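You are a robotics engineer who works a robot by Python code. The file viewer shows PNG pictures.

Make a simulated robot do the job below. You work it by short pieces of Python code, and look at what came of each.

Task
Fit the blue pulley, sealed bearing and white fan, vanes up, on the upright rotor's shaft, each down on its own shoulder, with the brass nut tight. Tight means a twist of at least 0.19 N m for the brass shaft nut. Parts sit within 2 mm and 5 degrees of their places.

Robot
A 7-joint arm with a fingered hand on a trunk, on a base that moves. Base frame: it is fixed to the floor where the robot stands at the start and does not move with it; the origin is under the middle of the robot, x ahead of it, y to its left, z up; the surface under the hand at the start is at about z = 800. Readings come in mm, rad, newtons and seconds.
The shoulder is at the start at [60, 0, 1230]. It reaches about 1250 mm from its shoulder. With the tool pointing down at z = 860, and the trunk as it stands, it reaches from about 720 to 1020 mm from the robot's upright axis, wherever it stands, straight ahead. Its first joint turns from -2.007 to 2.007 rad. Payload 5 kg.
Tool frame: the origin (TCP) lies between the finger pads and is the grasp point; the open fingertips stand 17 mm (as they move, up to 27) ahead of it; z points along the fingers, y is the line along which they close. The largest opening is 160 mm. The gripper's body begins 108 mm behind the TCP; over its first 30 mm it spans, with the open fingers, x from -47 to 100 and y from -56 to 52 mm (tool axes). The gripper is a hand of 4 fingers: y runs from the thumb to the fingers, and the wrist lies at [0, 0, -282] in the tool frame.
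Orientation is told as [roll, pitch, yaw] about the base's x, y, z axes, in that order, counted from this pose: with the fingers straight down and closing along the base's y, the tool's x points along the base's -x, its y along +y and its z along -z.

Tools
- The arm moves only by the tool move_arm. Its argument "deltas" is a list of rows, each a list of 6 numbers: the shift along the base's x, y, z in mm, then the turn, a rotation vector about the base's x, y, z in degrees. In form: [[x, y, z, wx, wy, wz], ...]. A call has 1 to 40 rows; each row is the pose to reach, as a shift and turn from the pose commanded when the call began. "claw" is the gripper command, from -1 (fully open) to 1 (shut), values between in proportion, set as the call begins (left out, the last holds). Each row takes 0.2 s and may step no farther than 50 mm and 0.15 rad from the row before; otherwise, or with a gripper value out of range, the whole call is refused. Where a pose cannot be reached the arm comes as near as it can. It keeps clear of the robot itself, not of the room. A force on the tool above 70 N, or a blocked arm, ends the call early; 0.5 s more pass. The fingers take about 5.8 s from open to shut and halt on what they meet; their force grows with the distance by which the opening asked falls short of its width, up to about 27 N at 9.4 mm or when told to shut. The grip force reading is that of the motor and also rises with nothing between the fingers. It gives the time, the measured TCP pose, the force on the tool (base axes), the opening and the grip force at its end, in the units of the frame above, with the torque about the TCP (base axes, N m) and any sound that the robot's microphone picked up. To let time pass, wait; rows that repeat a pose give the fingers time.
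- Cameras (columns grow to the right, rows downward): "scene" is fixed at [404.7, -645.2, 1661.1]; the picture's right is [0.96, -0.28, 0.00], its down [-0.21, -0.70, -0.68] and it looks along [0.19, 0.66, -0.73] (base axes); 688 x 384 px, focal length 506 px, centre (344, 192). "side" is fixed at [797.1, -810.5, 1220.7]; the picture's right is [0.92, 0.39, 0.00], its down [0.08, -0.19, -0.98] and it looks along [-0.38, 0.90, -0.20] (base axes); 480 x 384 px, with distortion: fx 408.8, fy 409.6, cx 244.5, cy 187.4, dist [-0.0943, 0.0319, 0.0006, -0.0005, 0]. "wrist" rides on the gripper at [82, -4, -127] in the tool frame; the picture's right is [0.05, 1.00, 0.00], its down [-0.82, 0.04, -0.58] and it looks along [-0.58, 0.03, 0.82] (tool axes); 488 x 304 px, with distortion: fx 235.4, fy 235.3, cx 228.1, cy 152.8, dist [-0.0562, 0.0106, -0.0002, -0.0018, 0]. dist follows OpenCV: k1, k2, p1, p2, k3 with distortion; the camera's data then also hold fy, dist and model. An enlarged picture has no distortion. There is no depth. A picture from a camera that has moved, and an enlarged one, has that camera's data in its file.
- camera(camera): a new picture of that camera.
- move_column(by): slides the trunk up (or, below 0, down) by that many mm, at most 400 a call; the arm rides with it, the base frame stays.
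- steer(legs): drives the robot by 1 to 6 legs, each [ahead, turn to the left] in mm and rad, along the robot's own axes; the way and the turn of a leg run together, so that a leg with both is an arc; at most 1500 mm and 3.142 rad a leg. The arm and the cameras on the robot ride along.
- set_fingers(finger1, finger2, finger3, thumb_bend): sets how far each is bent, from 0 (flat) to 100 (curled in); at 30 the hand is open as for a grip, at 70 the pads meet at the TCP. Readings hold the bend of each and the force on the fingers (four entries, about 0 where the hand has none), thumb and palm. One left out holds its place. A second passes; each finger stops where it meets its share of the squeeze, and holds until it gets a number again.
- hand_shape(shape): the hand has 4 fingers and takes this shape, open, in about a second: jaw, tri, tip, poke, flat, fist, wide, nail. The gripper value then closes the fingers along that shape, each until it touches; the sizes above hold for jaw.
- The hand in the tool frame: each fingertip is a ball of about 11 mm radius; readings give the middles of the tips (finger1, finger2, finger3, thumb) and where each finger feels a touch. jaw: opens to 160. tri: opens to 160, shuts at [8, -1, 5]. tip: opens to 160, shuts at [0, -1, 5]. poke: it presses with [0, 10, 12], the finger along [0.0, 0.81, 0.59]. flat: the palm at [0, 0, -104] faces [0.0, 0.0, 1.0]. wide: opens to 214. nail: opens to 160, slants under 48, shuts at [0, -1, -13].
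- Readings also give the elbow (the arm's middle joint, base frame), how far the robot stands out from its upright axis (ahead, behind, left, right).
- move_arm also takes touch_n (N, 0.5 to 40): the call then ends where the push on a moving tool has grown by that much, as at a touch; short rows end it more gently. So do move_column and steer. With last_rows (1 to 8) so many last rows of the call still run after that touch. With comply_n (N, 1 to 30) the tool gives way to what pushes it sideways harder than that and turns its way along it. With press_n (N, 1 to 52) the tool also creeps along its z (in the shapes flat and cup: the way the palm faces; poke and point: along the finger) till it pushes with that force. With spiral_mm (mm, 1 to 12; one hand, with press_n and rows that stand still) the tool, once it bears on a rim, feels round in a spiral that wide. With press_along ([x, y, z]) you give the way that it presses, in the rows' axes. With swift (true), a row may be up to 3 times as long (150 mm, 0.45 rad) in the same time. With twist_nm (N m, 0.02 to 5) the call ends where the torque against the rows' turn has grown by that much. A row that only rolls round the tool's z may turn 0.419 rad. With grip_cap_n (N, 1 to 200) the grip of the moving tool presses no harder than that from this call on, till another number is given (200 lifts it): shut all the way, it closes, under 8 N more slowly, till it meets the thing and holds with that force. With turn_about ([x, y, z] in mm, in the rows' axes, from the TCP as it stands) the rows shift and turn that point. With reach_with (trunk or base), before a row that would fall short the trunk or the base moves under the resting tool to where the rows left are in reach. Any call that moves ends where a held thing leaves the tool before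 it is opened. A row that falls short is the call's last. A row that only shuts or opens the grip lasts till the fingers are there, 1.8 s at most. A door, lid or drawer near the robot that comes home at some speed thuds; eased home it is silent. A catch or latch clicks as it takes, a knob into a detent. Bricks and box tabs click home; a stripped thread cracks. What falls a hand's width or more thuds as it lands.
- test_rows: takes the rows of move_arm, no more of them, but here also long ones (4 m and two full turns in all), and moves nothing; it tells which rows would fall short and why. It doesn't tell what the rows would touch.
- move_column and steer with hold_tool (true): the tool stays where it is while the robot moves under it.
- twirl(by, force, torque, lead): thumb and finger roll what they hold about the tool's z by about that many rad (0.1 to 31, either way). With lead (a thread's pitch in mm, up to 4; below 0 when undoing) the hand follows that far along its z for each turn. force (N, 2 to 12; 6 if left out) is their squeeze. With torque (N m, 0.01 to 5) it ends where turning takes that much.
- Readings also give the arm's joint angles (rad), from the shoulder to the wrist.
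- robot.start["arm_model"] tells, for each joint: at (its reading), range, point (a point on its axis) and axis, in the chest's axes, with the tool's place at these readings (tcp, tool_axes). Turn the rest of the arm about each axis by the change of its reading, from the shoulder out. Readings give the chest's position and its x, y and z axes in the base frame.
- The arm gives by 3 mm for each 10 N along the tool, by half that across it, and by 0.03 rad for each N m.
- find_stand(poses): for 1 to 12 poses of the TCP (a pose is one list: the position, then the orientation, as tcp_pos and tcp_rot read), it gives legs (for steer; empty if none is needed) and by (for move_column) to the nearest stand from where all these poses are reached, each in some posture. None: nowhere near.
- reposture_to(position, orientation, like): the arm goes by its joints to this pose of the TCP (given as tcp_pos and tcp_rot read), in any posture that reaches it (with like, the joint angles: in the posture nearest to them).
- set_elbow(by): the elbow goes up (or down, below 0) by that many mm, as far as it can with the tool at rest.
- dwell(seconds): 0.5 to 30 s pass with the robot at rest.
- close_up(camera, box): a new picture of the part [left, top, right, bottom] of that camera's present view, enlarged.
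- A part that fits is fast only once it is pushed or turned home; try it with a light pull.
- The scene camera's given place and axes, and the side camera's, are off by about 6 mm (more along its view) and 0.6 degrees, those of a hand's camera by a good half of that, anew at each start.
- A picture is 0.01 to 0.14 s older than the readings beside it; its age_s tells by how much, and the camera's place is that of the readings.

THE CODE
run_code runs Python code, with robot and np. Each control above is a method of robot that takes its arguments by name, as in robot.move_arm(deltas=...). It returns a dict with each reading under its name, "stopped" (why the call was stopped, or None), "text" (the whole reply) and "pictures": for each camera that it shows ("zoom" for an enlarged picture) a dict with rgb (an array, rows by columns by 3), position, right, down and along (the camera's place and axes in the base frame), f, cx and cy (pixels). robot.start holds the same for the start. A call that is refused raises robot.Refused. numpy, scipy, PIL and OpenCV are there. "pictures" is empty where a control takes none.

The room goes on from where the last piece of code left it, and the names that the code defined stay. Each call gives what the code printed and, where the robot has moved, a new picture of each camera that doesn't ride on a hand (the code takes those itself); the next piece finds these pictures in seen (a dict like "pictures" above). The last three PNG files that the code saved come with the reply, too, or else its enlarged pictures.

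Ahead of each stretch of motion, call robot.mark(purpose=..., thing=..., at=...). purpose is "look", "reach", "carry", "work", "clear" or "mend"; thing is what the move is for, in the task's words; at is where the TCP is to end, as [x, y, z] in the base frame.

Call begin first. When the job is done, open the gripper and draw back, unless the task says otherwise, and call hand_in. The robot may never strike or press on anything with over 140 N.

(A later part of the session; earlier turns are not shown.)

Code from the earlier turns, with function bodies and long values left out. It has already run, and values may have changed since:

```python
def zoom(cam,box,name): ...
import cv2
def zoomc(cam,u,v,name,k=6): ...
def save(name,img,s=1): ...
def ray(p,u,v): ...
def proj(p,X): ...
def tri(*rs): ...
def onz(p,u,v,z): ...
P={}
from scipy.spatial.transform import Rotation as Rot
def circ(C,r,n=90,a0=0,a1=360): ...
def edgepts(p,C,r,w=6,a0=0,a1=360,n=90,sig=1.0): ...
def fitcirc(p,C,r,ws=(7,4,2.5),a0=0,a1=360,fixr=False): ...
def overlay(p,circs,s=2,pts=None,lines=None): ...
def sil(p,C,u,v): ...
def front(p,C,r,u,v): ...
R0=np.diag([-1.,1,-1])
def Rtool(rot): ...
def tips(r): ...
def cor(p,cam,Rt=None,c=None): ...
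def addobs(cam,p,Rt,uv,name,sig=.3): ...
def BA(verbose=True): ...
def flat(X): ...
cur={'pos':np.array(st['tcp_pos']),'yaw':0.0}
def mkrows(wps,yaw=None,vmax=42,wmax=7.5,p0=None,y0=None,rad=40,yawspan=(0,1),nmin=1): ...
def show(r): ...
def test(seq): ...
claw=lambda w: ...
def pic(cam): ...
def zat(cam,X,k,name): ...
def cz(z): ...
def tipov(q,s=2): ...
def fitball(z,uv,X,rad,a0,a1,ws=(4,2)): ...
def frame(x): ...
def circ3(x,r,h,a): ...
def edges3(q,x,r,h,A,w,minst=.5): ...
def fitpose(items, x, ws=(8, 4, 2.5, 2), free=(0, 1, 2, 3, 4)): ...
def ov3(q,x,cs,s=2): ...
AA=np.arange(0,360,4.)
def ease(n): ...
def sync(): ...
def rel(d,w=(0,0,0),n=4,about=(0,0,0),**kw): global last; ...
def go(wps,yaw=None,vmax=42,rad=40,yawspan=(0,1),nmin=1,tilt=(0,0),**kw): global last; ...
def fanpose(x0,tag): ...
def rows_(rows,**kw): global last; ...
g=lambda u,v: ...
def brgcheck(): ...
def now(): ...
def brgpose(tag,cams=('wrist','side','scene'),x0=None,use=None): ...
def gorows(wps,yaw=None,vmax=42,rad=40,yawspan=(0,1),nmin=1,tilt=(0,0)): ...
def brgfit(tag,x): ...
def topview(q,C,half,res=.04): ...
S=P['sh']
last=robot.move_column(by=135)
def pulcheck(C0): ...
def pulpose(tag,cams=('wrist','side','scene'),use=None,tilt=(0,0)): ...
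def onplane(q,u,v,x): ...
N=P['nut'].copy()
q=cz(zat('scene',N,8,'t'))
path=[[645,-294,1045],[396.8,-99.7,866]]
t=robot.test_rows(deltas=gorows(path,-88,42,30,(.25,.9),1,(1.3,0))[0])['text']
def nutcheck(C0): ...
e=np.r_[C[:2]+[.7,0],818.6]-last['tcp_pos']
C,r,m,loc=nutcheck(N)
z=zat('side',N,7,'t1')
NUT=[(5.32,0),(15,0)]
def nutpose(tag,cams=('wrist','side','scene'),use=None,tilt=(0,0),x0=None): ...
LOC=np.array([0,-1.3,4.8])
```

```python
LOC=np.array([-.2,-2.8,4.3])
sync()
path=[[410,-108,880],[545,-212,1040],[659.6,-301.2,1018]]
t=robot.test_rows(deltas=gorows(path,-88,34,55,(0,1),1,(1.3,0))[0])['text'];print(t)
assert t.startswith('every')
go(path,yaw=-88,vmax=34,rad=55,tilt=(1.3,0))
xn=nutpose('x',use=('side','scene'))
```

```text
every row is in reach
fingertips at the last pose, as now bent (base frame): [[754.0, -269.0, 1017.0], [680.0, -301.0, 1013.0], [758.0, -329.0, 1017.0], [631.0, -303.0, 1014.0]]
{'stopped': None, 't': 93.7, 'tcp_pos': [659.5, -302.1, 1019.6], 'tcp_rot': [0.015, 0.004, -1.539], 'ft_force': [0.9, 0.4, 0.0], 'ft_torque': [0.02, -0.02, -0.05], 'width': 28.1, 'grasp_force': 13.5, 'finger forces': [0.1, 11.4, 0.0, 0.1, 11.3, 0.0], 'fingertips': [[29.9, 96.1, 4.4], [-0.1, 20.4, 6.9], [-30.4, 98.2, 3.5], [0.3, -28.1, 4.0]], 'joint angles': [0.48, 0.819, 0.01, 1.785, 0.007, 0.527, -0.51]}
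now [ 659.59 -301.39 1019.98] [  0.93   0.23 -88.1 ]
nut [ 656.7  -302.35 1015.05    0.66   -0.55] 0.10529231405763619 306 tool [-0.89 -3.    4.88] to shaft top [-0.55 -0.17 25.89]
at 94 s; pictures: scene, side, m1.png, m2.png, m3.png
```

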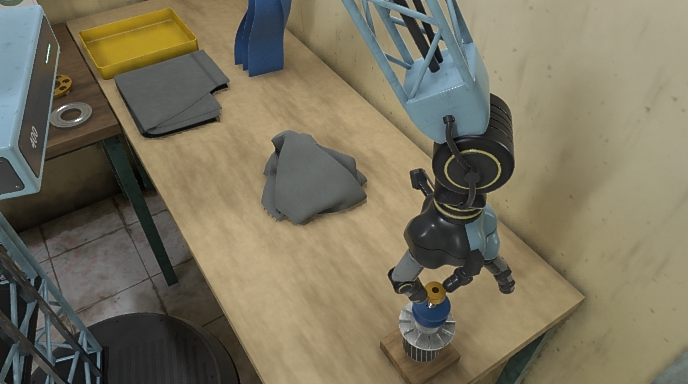

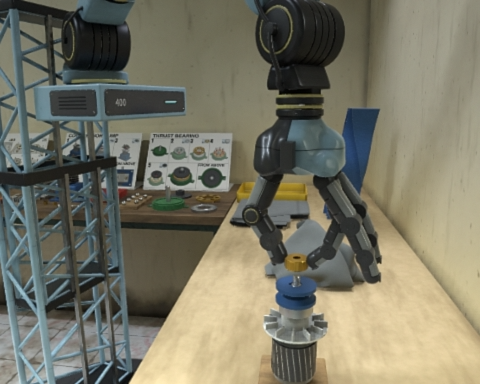

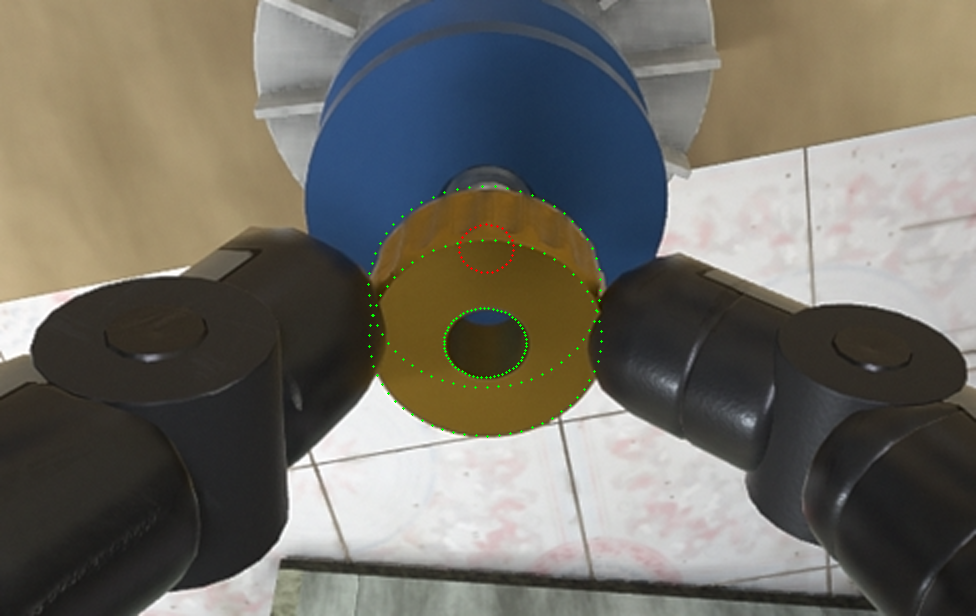

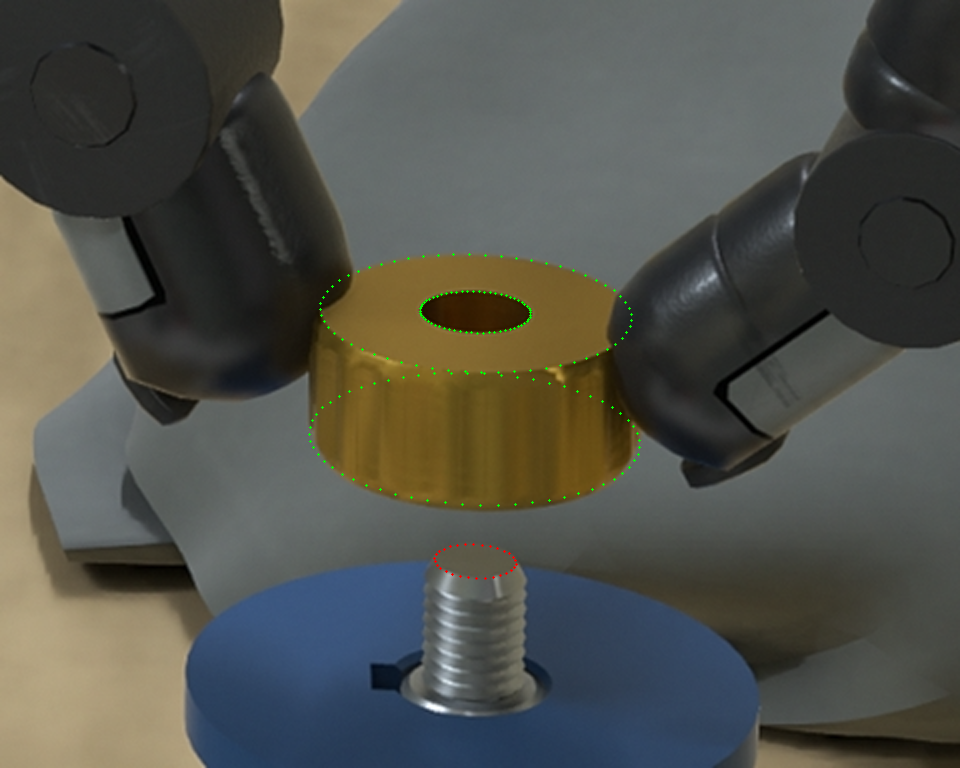

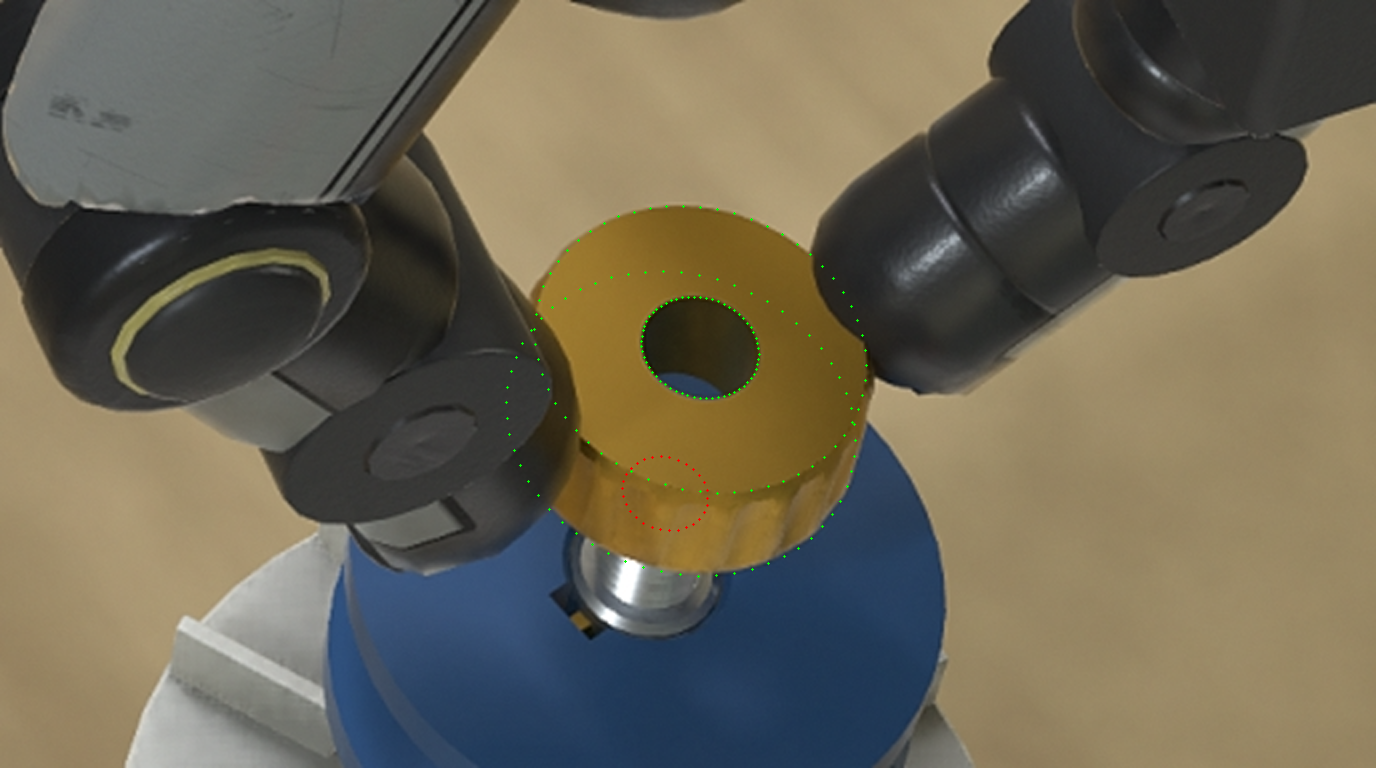

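```python
LOC=np.array([-.6,-2.9,4.7])
rel([.3,.15,-10],[-.5,.3,0],n=3,about=xn[:3]-last['tcp_pos'])
xn=nutpose('y',use=('side','scene'))
```

```text
{'stopped': None, 't': 94.7, 'tcp_pos': [660.1, -302.5, 1010.5], 'tcp_rot': [0.013, -0.006, -1.537], 'ft_force': [0.4, -0.3, -0.8], 'ft_torque': [0.02, 0.01, -0.01], 'width': 28.1, 'grasp_force': 13.0, 'finger forces': [0.0, 11.4, 0.1, 0.1, 11.3, 0.0], 'fingertips': [[29.9, 96.1, 4.4], [-0.1, 20.4, 6.9], [-30.4, 98.2, 3.5], [0.3, -28.1, 4.0]], 'joint angles': [0.469, 0.834, 0.002, 1.784, 0.002, 0.51, -0.501]}
now [ 659.46 -301.8  1009.38] [  0.84  -0.26 -88.14]
nut [ 657.27 -302.02 1005.53    0.14   -0.51] 0.1019846390146512 307 tool [-0.13 -2.25  3.81] to shaft top [ 0.02  0.16 16.38]
at 95 s; pictures: scene, side, m1.png, m2.png, m3.png
```

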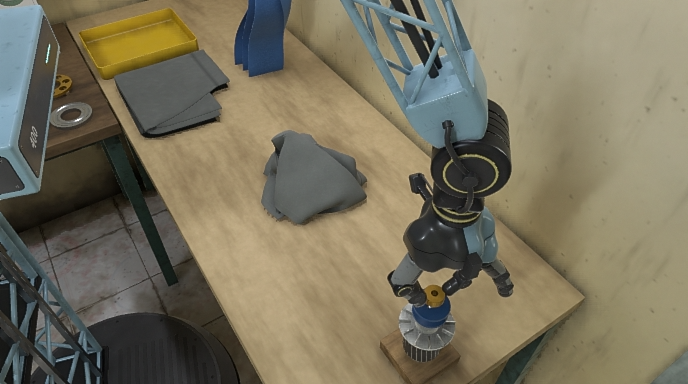

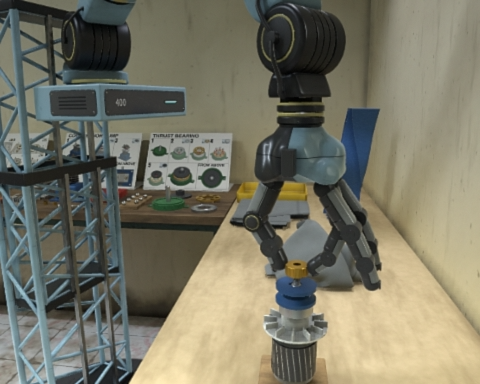

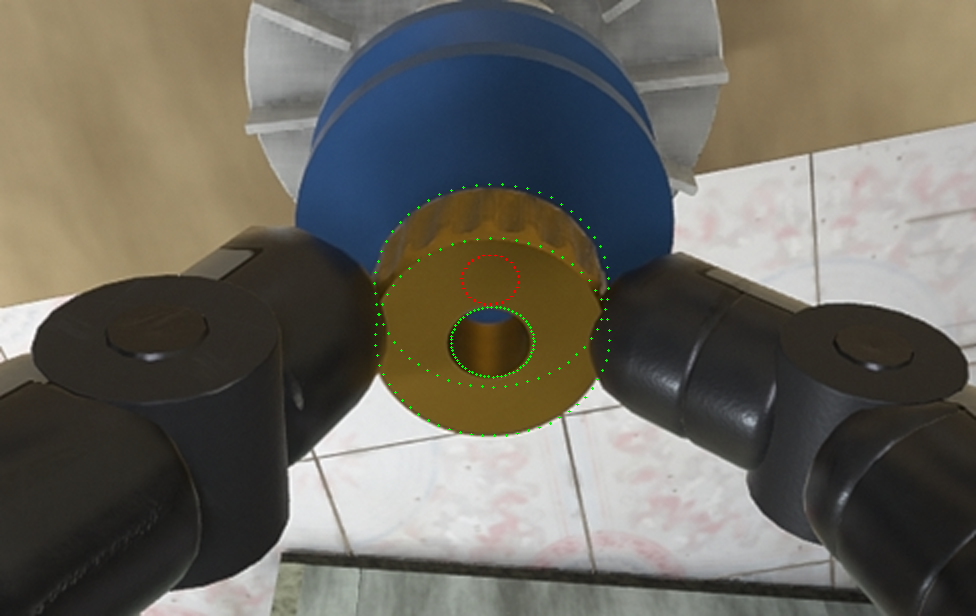

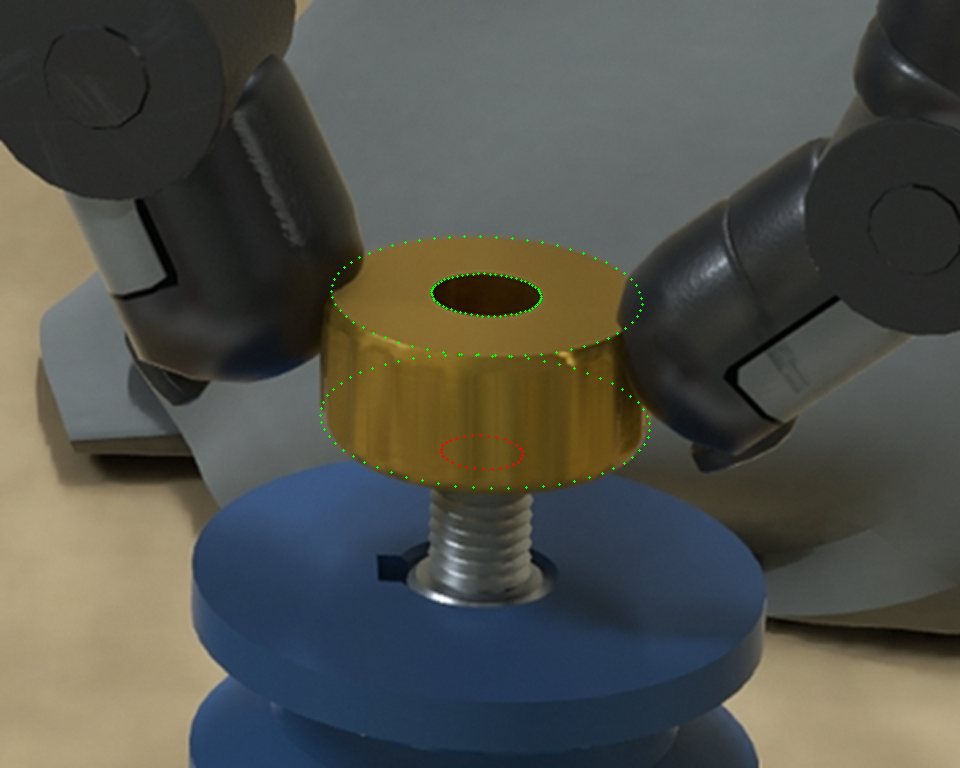

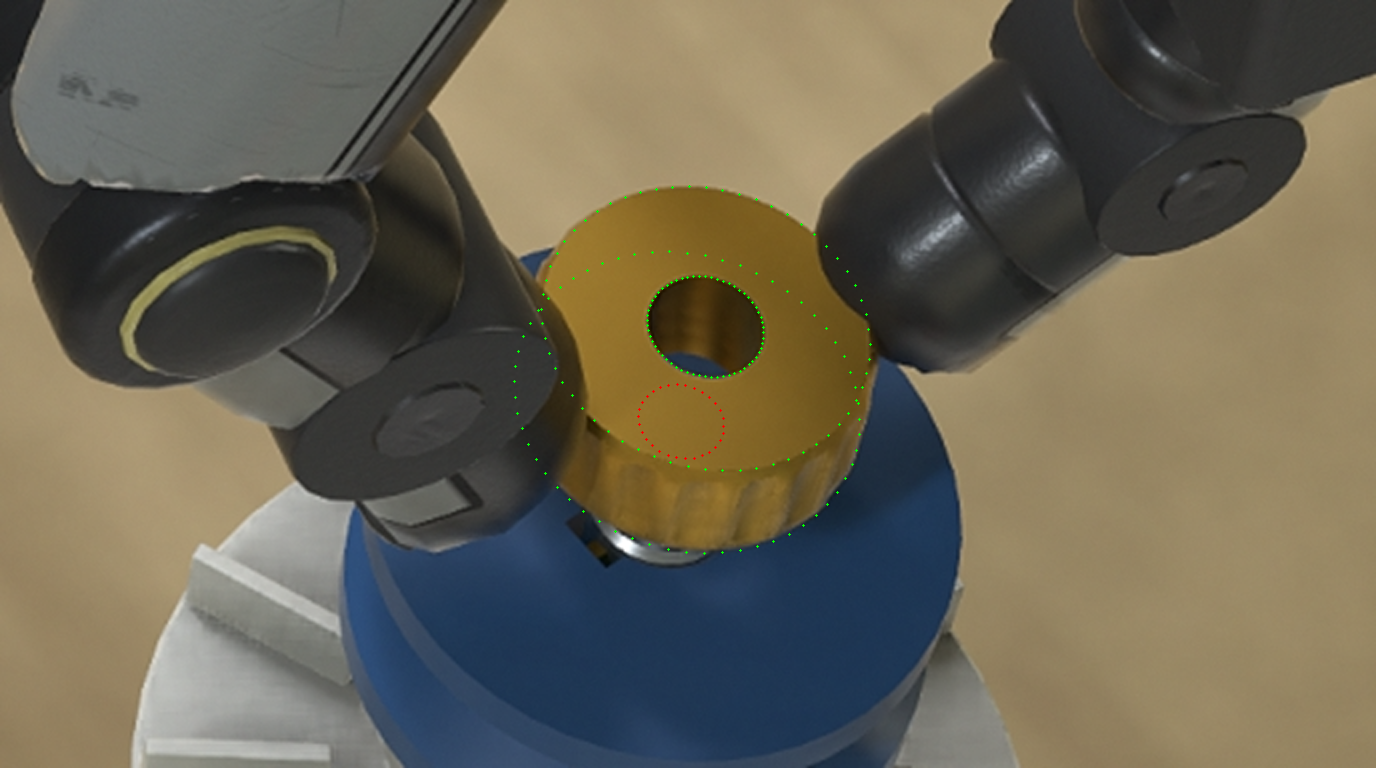

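```python
rows_([[-.1,-.15,-d,0,.3*min(1,d/2),0] for d in (1,2,3,4,5,6,7,8)],touch_n=3)
LOC=np.array([-.3,-2.6,4.2])
xn=nutpose('z',use=('side','scene'))
print([l for l in last['text'].split('\n') if l.startswith('joints allow')])
```

```text
{'stopped': "stopped in row 8: the force on the tool changed by as much as was asked; the commanded pose now lies on the row's line, as far along as the tool got", 't': 97.0, 'tcp_pos': [660.4, -302.1, 1001.2], 'tcp_rot': [0.004, -0.001, -1.54], 'ft_force': [-0.2, 1.0, 0.1], 'ft_torque': [-0.01, -0.01, 0.01], 'width': 28.0, 'grasp_force': 12.5, 'finger forces': [0.1, 11.4, 0.0, 0.0, 11.4, 0.0], 'fingertips': [[29.9, 96.1, 4.4], [-0.1, 20.4, 6.9], [-30.4, 98.2, 3.5], [0.3, -28.1, 4.0]], 'joint angles': [0.468, 0.85, 0.0, 1.773, 0.002, 0.511, -0.499]}
['touch: [-, [-1.1, 13.7, 6.1], -, [1.3, -18.7, 4.3]]', "stopped in row 8: the force on the tool changed by as much as was asked; the commanded pose now lies on the row's line, as far along as the tool got"]
now [ 659.78 -302.54 1001.15] [  0.46  -0.13 -88.17]
nut [ 657.29 -302.21  996.96   -0.02    0.  ] 0.1071854145926904 303 tool [ 0.42 -2.52  4.17] to shaft top [ 0.03 -0.03  7.8 ]
["joints allow a turn about the tool's z of: [4.363, -3.316]"]
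at 97 s; pictures: scene, side, m1.png, m2.png, m3.png
```

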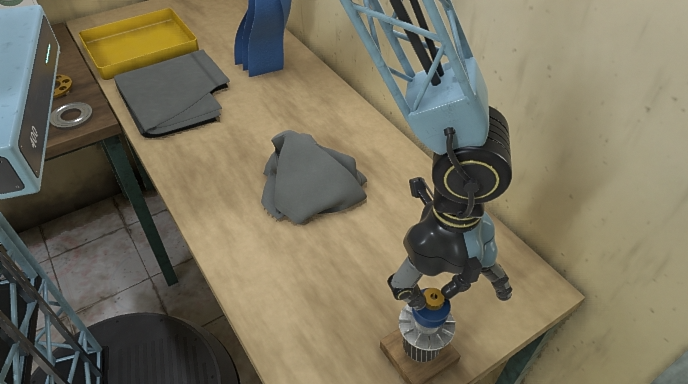

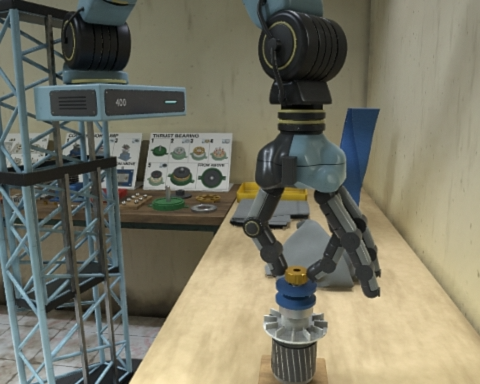

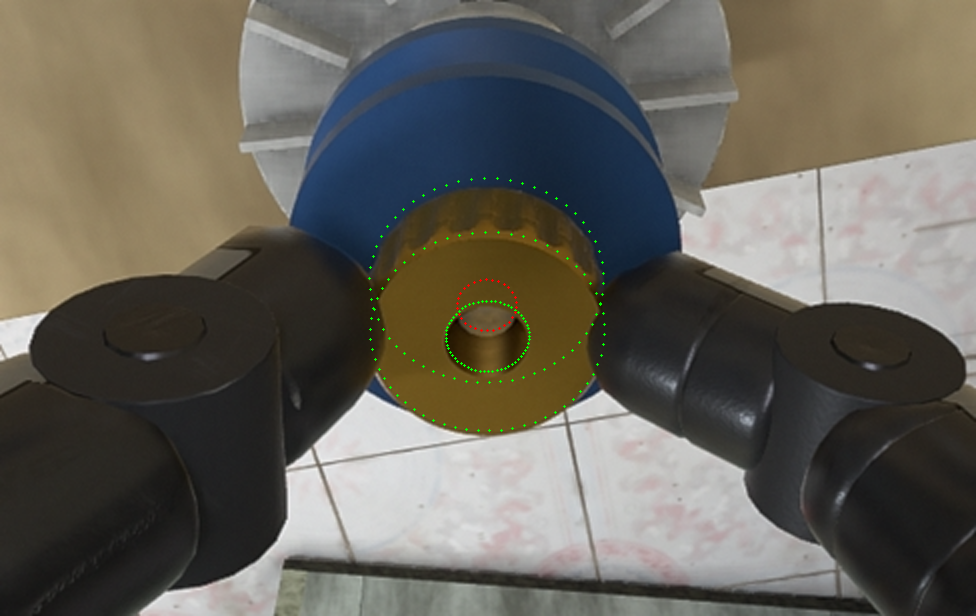

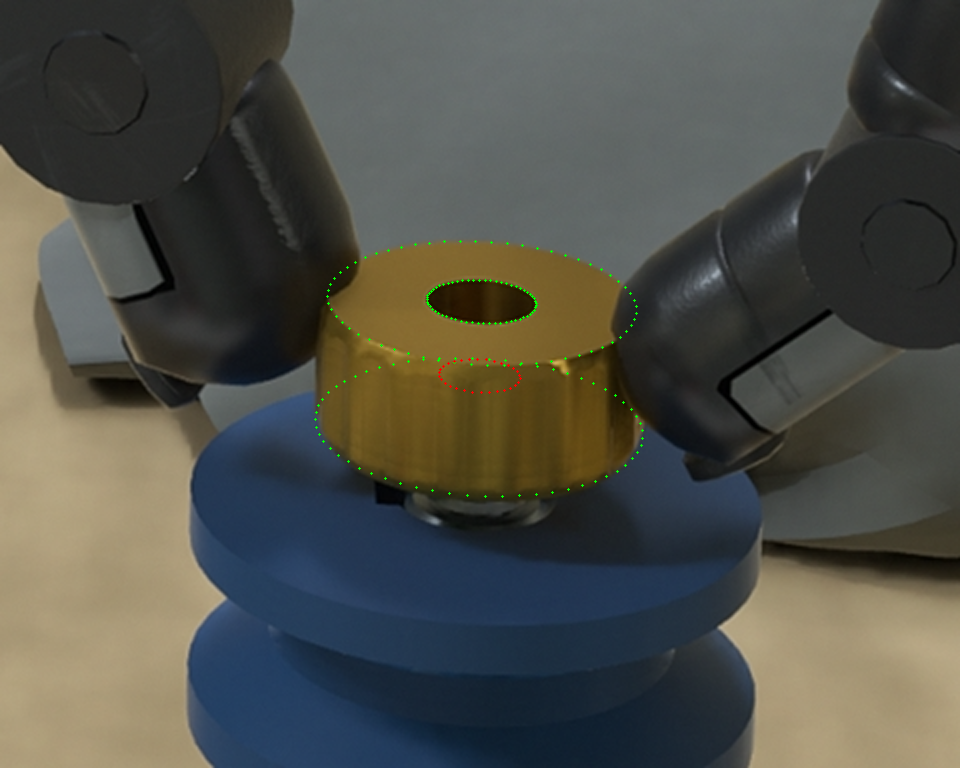

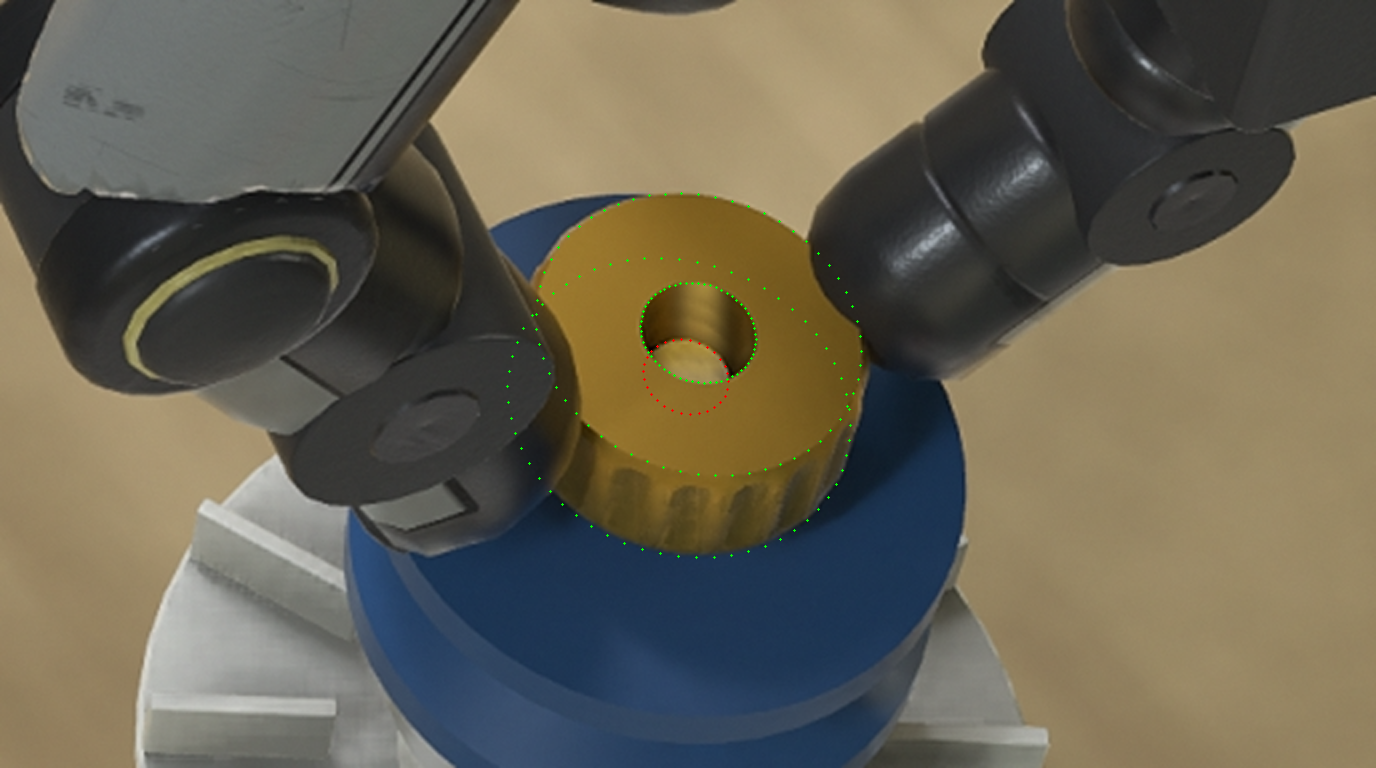

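```python
robot.mark(purpose='work',thing='brass nut',at=[660,-302.3,996])
last=robot.twirl(by=6.28,force=6,torque=0.25,lead=1.5);print(last['text'])
xn=nutpose('a',use=('side','scene'),x0=np.r_[S+[0,0,6.8],0,0])
```

```text
t: 114.0
tcp_pos: [657.4, -302.3, 998.9]
tcp_rot: [-0.005, 0.01, 1.607]
ft_force: [-0.4, 0.4, 0.0]
mean force: [0.16, 0.08, 0.34]
ft_torque: [0.0, -0.01, -0.04]
width: 36.8
grasp_force: 0.1
shape: tip
bend: [4.0, 61.0, 3.0, 61.0]
finger forces: [0.0, 0.0, 0.0, 0.0, 0.0, 0.0]
fingertips: [[29.4, 122.1, -13.8], [0.0, 28.9, 6.8], [-29.7, 122.3, -11.9], [-0.6, -32.0, 4.7]]
joint angles: [0.002, 0.972, -0.635, 1.78, 0.873, 0.682, 1.967]
elbow: [494.7, -26.5, 1616.8]
trunk travel left (down, up): [-720.0, 270.0]
robot x, y, heading: [-0.3, 0.2, 0.003]
stands out: [741.0, 310.0, 350.0, 408.0]
chest position: [0.3, -0.0, 1364.9]
chest axes: [[1.0, 0.0, -0.0001], [0.0, 1.0, 0.0], [0.0001, 0.0, 1.0]]
fingers rolled: 6.283
strokes: 3
now [ 654.63 -304.28  998.64] [-0.14  0.68 92.25]
nut [ 657.29 -302.2   995.45   -0.01   -0.07] 0.10517933802520754 325 tool [-2.01 -2.73  3.17] to shaft top [ 0.04 -0.02  6.29]
at 114 s; pictures: scene, side, m1.png, m2.png, m3.png
```

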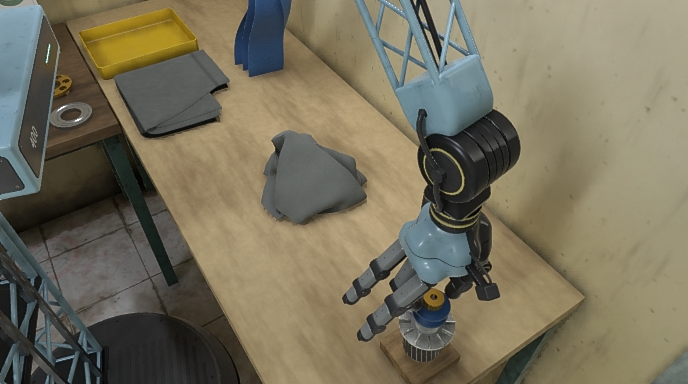

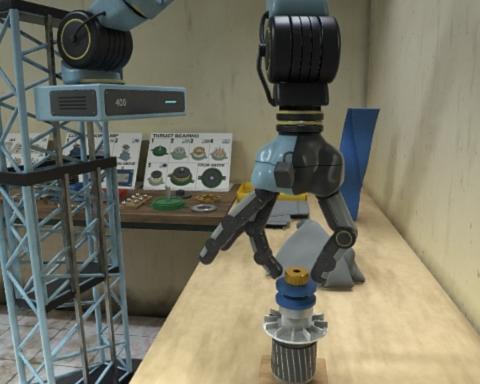

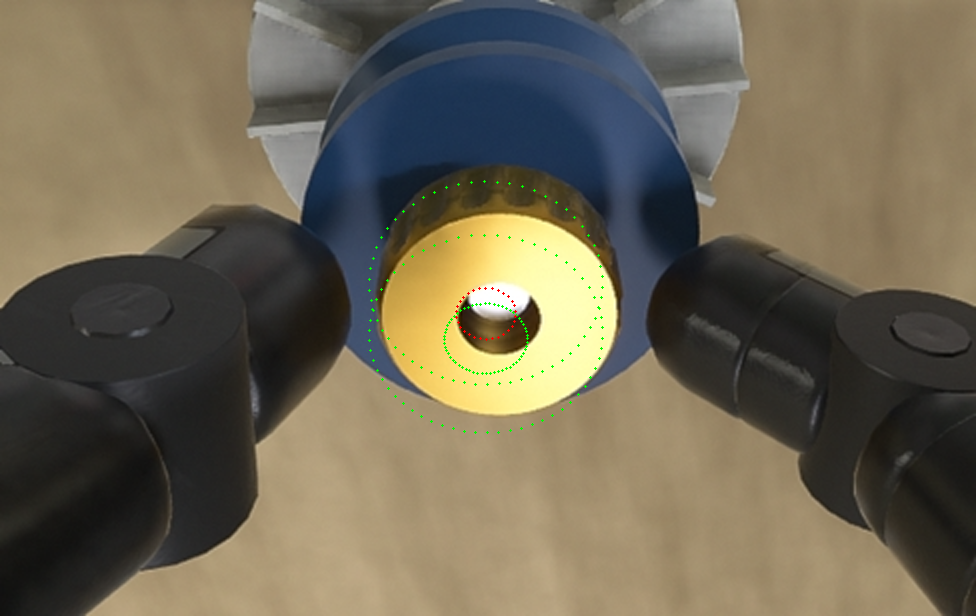

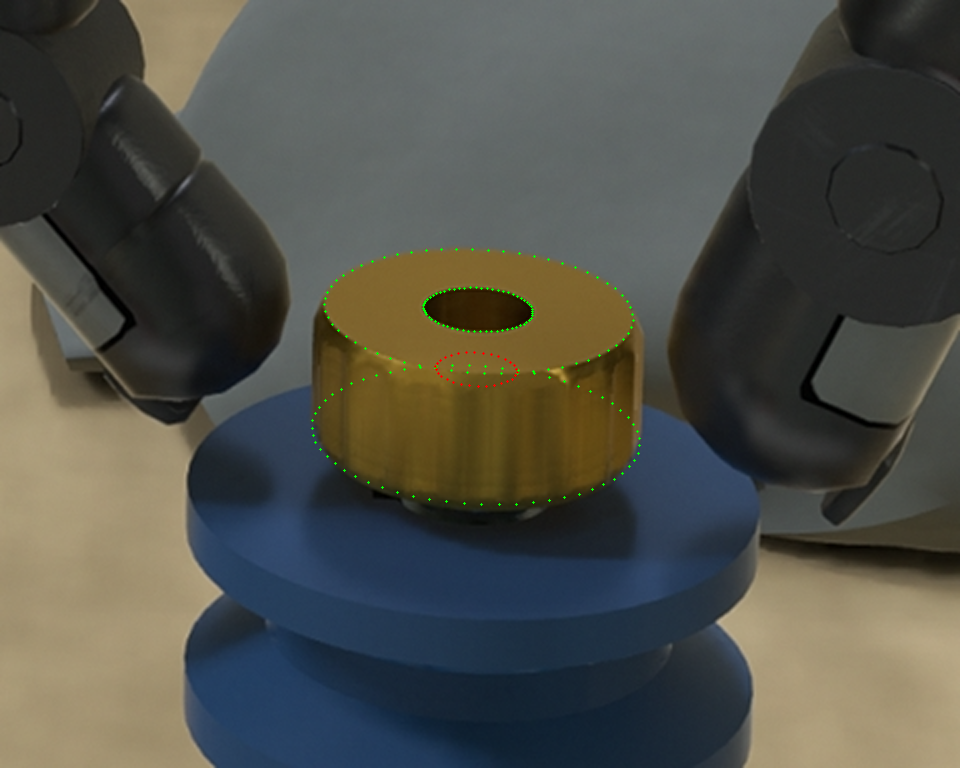

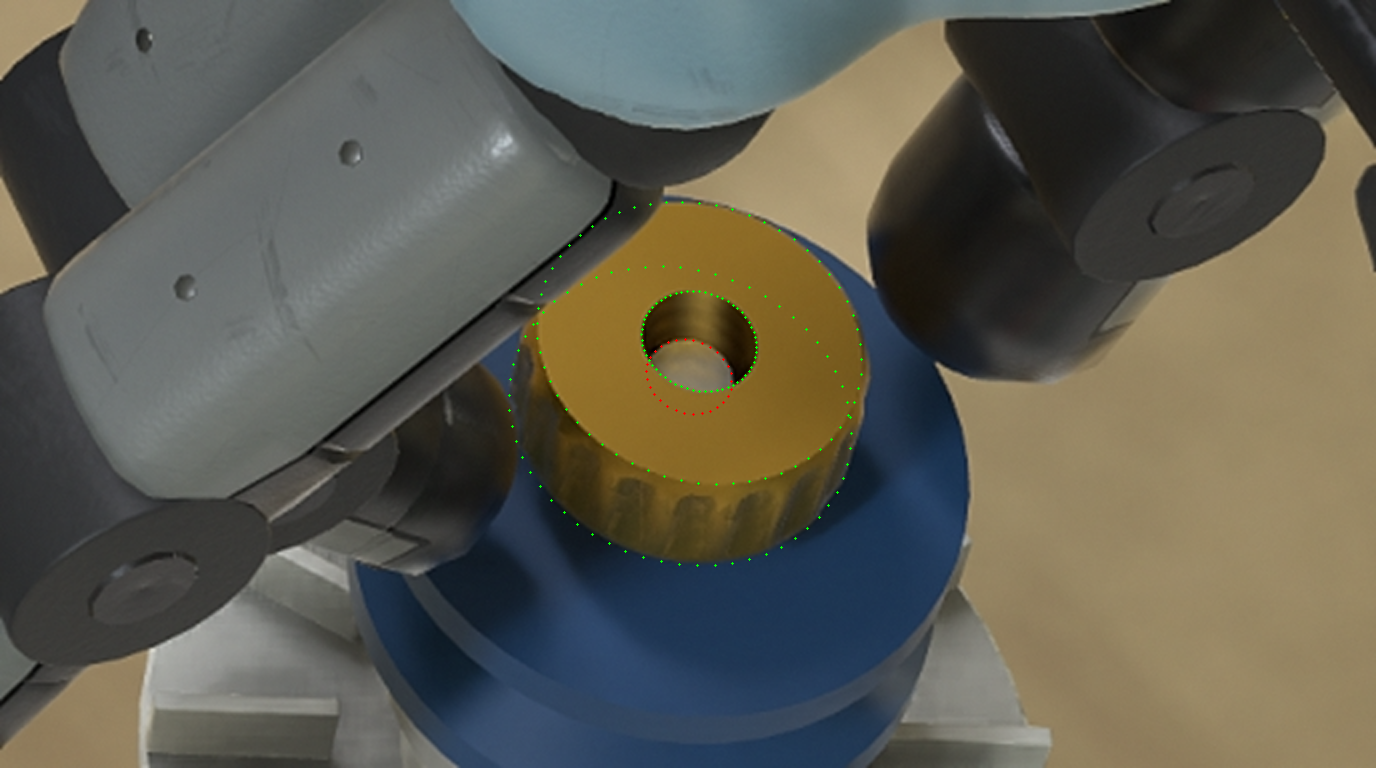

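```python
robot.mark(purpose='work',thing='brass nut',at=[657.3,-302.2,997])
last=robot.twirl(by=21,force=6,torque=0.14,lead=0.55);print(last['text'])
xn=nutpose('b',use=('side','scene'),x0=np.r_[S+[0,0,2],0,0])
```

```text
t: 185.8
tcp_pos: [656.5, -304.3, 994.6]
tcp_rot: [0.014, 0.012, 1.292]
ft_force: [-1.1, -0.4, 0.4]
mean force: [0.02, -0.36, 0.25]
ft_torque: [-0.01, 0.02, -0.01]
width: 36.8
grasp_force: 0.0
shape: tip
bend: [5.0, 60.0, 5.0, 61.0]
finger forces: [0.1, 0.0, 0.0, 0.1, 0.1, 0.0]
fingertips: [[30.2, 119.9, -11.7], [0.7, 28.2, 6.2], [-30.0, 121.1, -11.8], [-0.2, -32.4, 3.9]]
joint angles: [-0.024, 1.005, -0.677, 1.759, 0.895, 0.726, 2.279]
elbow: [498.8, -17.3, 1603.3]
trunk travel left (down, up): [-719.0, 271.0]
robot x, y, heading: [-0.3, 0.2, 0.003]
stands out: [743.0, 310.0, 350.0, 409.0]
chest position: [0.3, -0.0, 1364.9]
chest axes: [[1.0, 0.0, -0.0001], [0.0, 1.0, 0.0], [0.0001, 0.0, 1.0]]
fingers rolled: 19.146
strokes: 8
stopped: the twist at the wrist rose to the torque asked for
now [ 656.93 -303.45  995.55] [ 0.72  0.73 74.15]
nut [ 657.32 -302.19  991.07    0.02   -0.03] 0.10635329084042916 334 tool [-1.38 -0.09  4.46] to shaft top [ 0.07 -0.01  1.91]
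at 186 s; pictures: scene, side, m1.png, m2.png, m3.png
```

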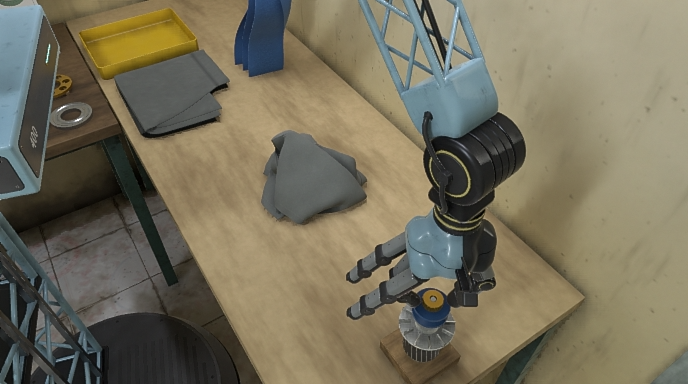

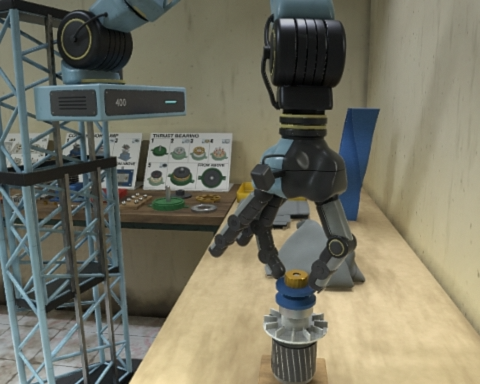

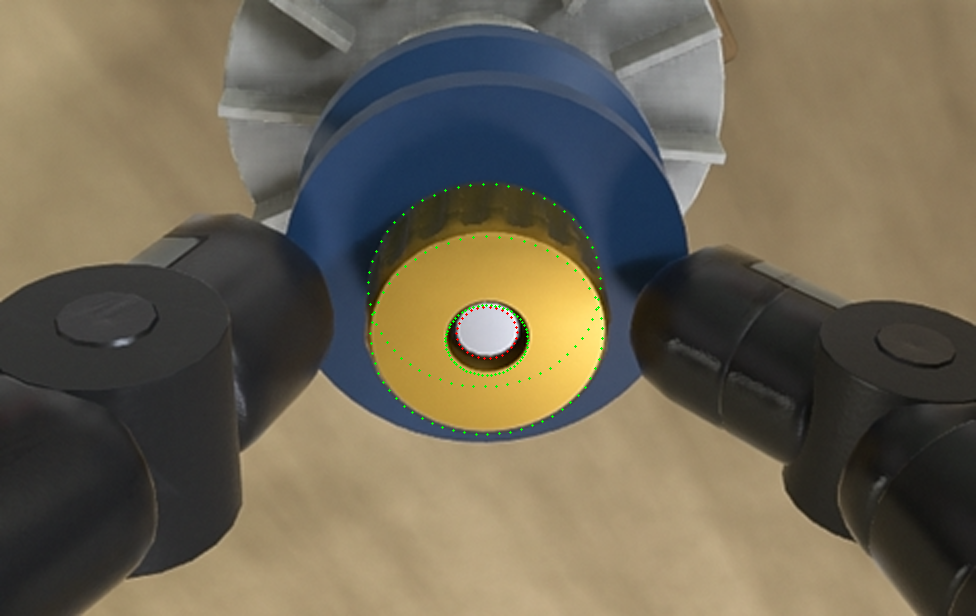

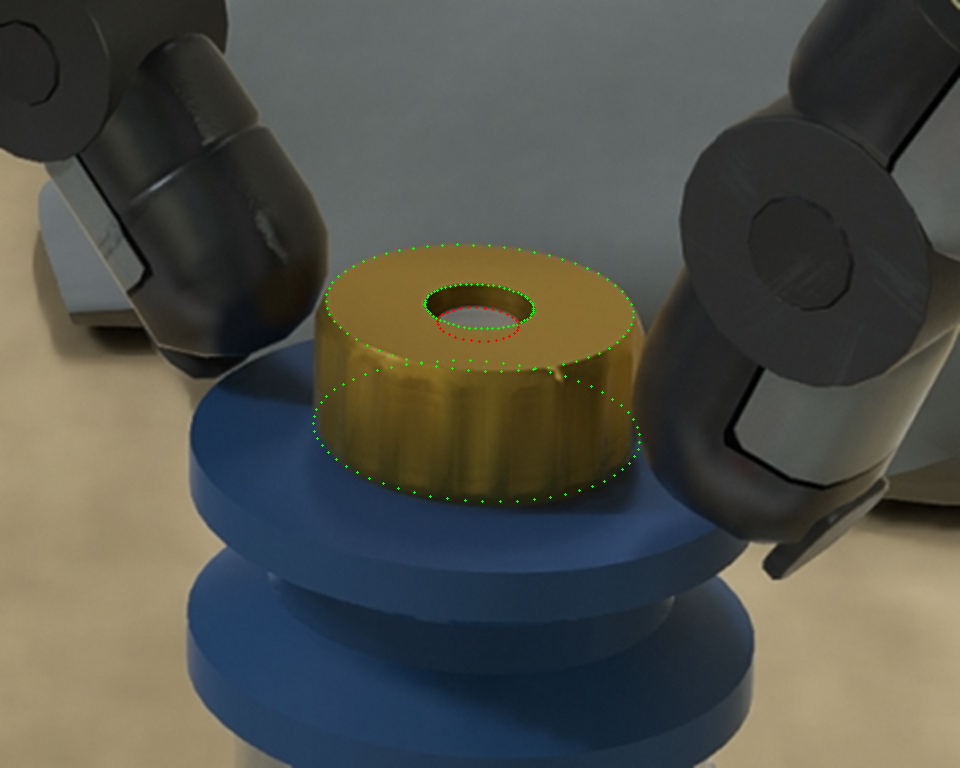

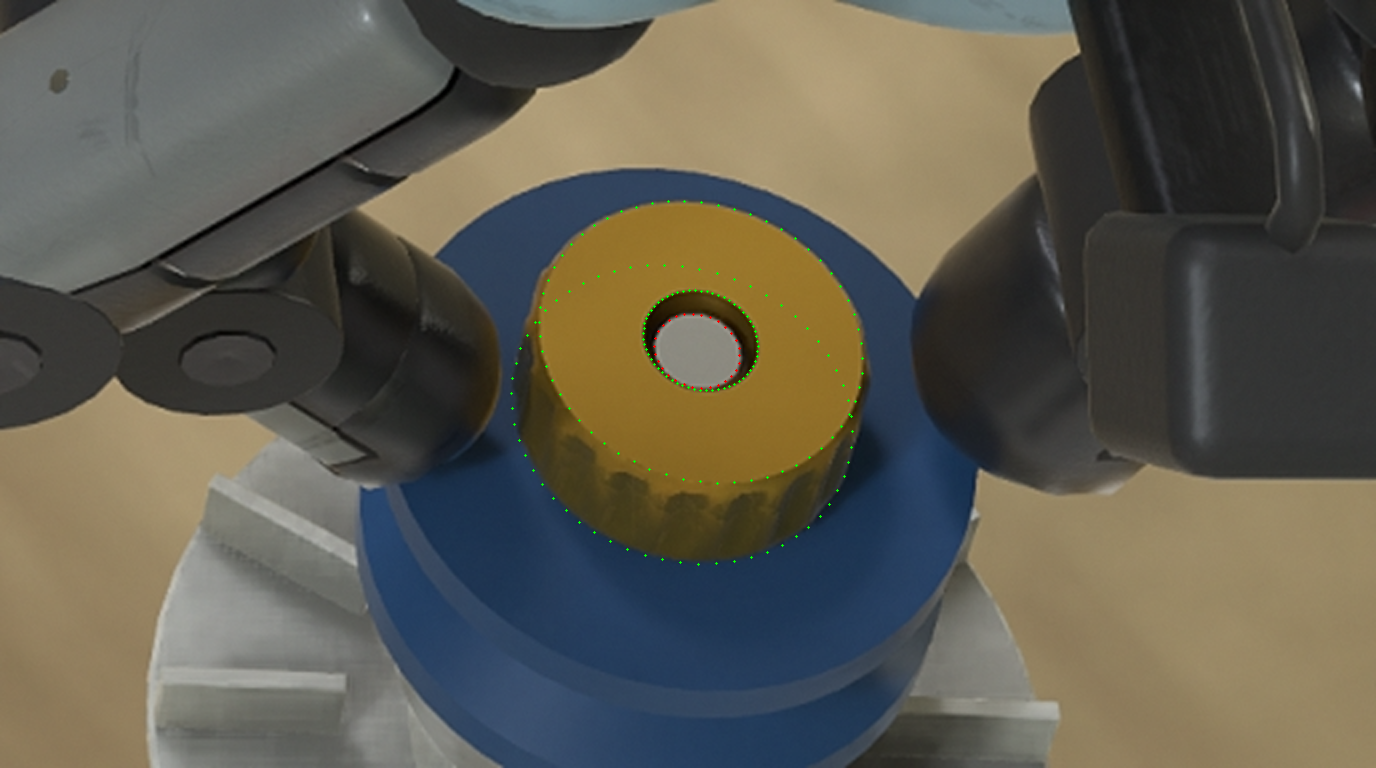

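```python
def nutloc():
    now();z=zat('wrist',S+[0,0,2],2.6,'t2');q=cz(z)
    C,r,m,e=fitcirc(q,S+[0,0,1.9],15,ws=(12,6,3,2))
    x,m,n=fitpose([(q,r,h,AA) for r,h in NUT],np.r_[C,0,0],ws=(3,2,1.5),free=(0,1,2))
    d=x[:3]-last['tcp_pos'];print('nut-tcp',d,'tool',Rtool(last['tcp_rot']).T@d,m);save('m2',ov3(q,x,NUT));return d
d=nutloc();sync()
yaw=106;Rn=Rot.from_euler('xyz',[2.2,0,yaw],degrees=True)
want=Rn.as_matrix()@R0@np.array([0,-1.3,5.6])
sh=d-want;w=np.degrees((Rn*cur['R'].inv()).as_rotvec());print(sh,w)
assert np.abs(sh).max()<3.5
rel(sh,w,n=7)
d=nutloc()
z=zat('side',S+[0,0,-5],7,'t1');save('m1',z['rgb'],2)
```

```text
now [ 656.93 -303.45  995.55] [ 0.72  0.73 74.15]
nut-tcp [ 0.09  0.3  -3.84] tool [-0.36 -0.05  3.84] 0.10248187364199395
[-0.95 -0.    1.8 ] [ 0.74  1.5  31.84]
{'stopped': None, 't': 187.6, 'tcp_pos': [657.2, -303.9, 995.4], 'tcp_rot': [0.037, 0.0, 1.851], 'ft_force': [0.6, -0.2, 0.5], 'ft_torque': [0.0, -0.03, 0.03], 'width': 36.7, 'grasp_force': 0.0, 'finger forces': [0.0, 0.0, 0.0, 0.1, 0.1, 0.0], 'fingertips': [[29.6, 124.7, -15.0], [0.7, 28.2, 6.2], [-30.1, 124.0, -14.9], [-0.2, -32.4, 3.9]], 'joint angles': [0.04, 0.969, -0.578, 1.747, 0.744, 0.688, 1.836]}
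now [ 655.91 -304.04  996.14] [  2.14   0.03 106.07]
nut-tcp [ 1.18  0.22 -5.13] tool [ 0.11 -1.38  5.08] 0.10386454724258451
at 188 s; pictures: scene, side, m2.png, m1.png
```

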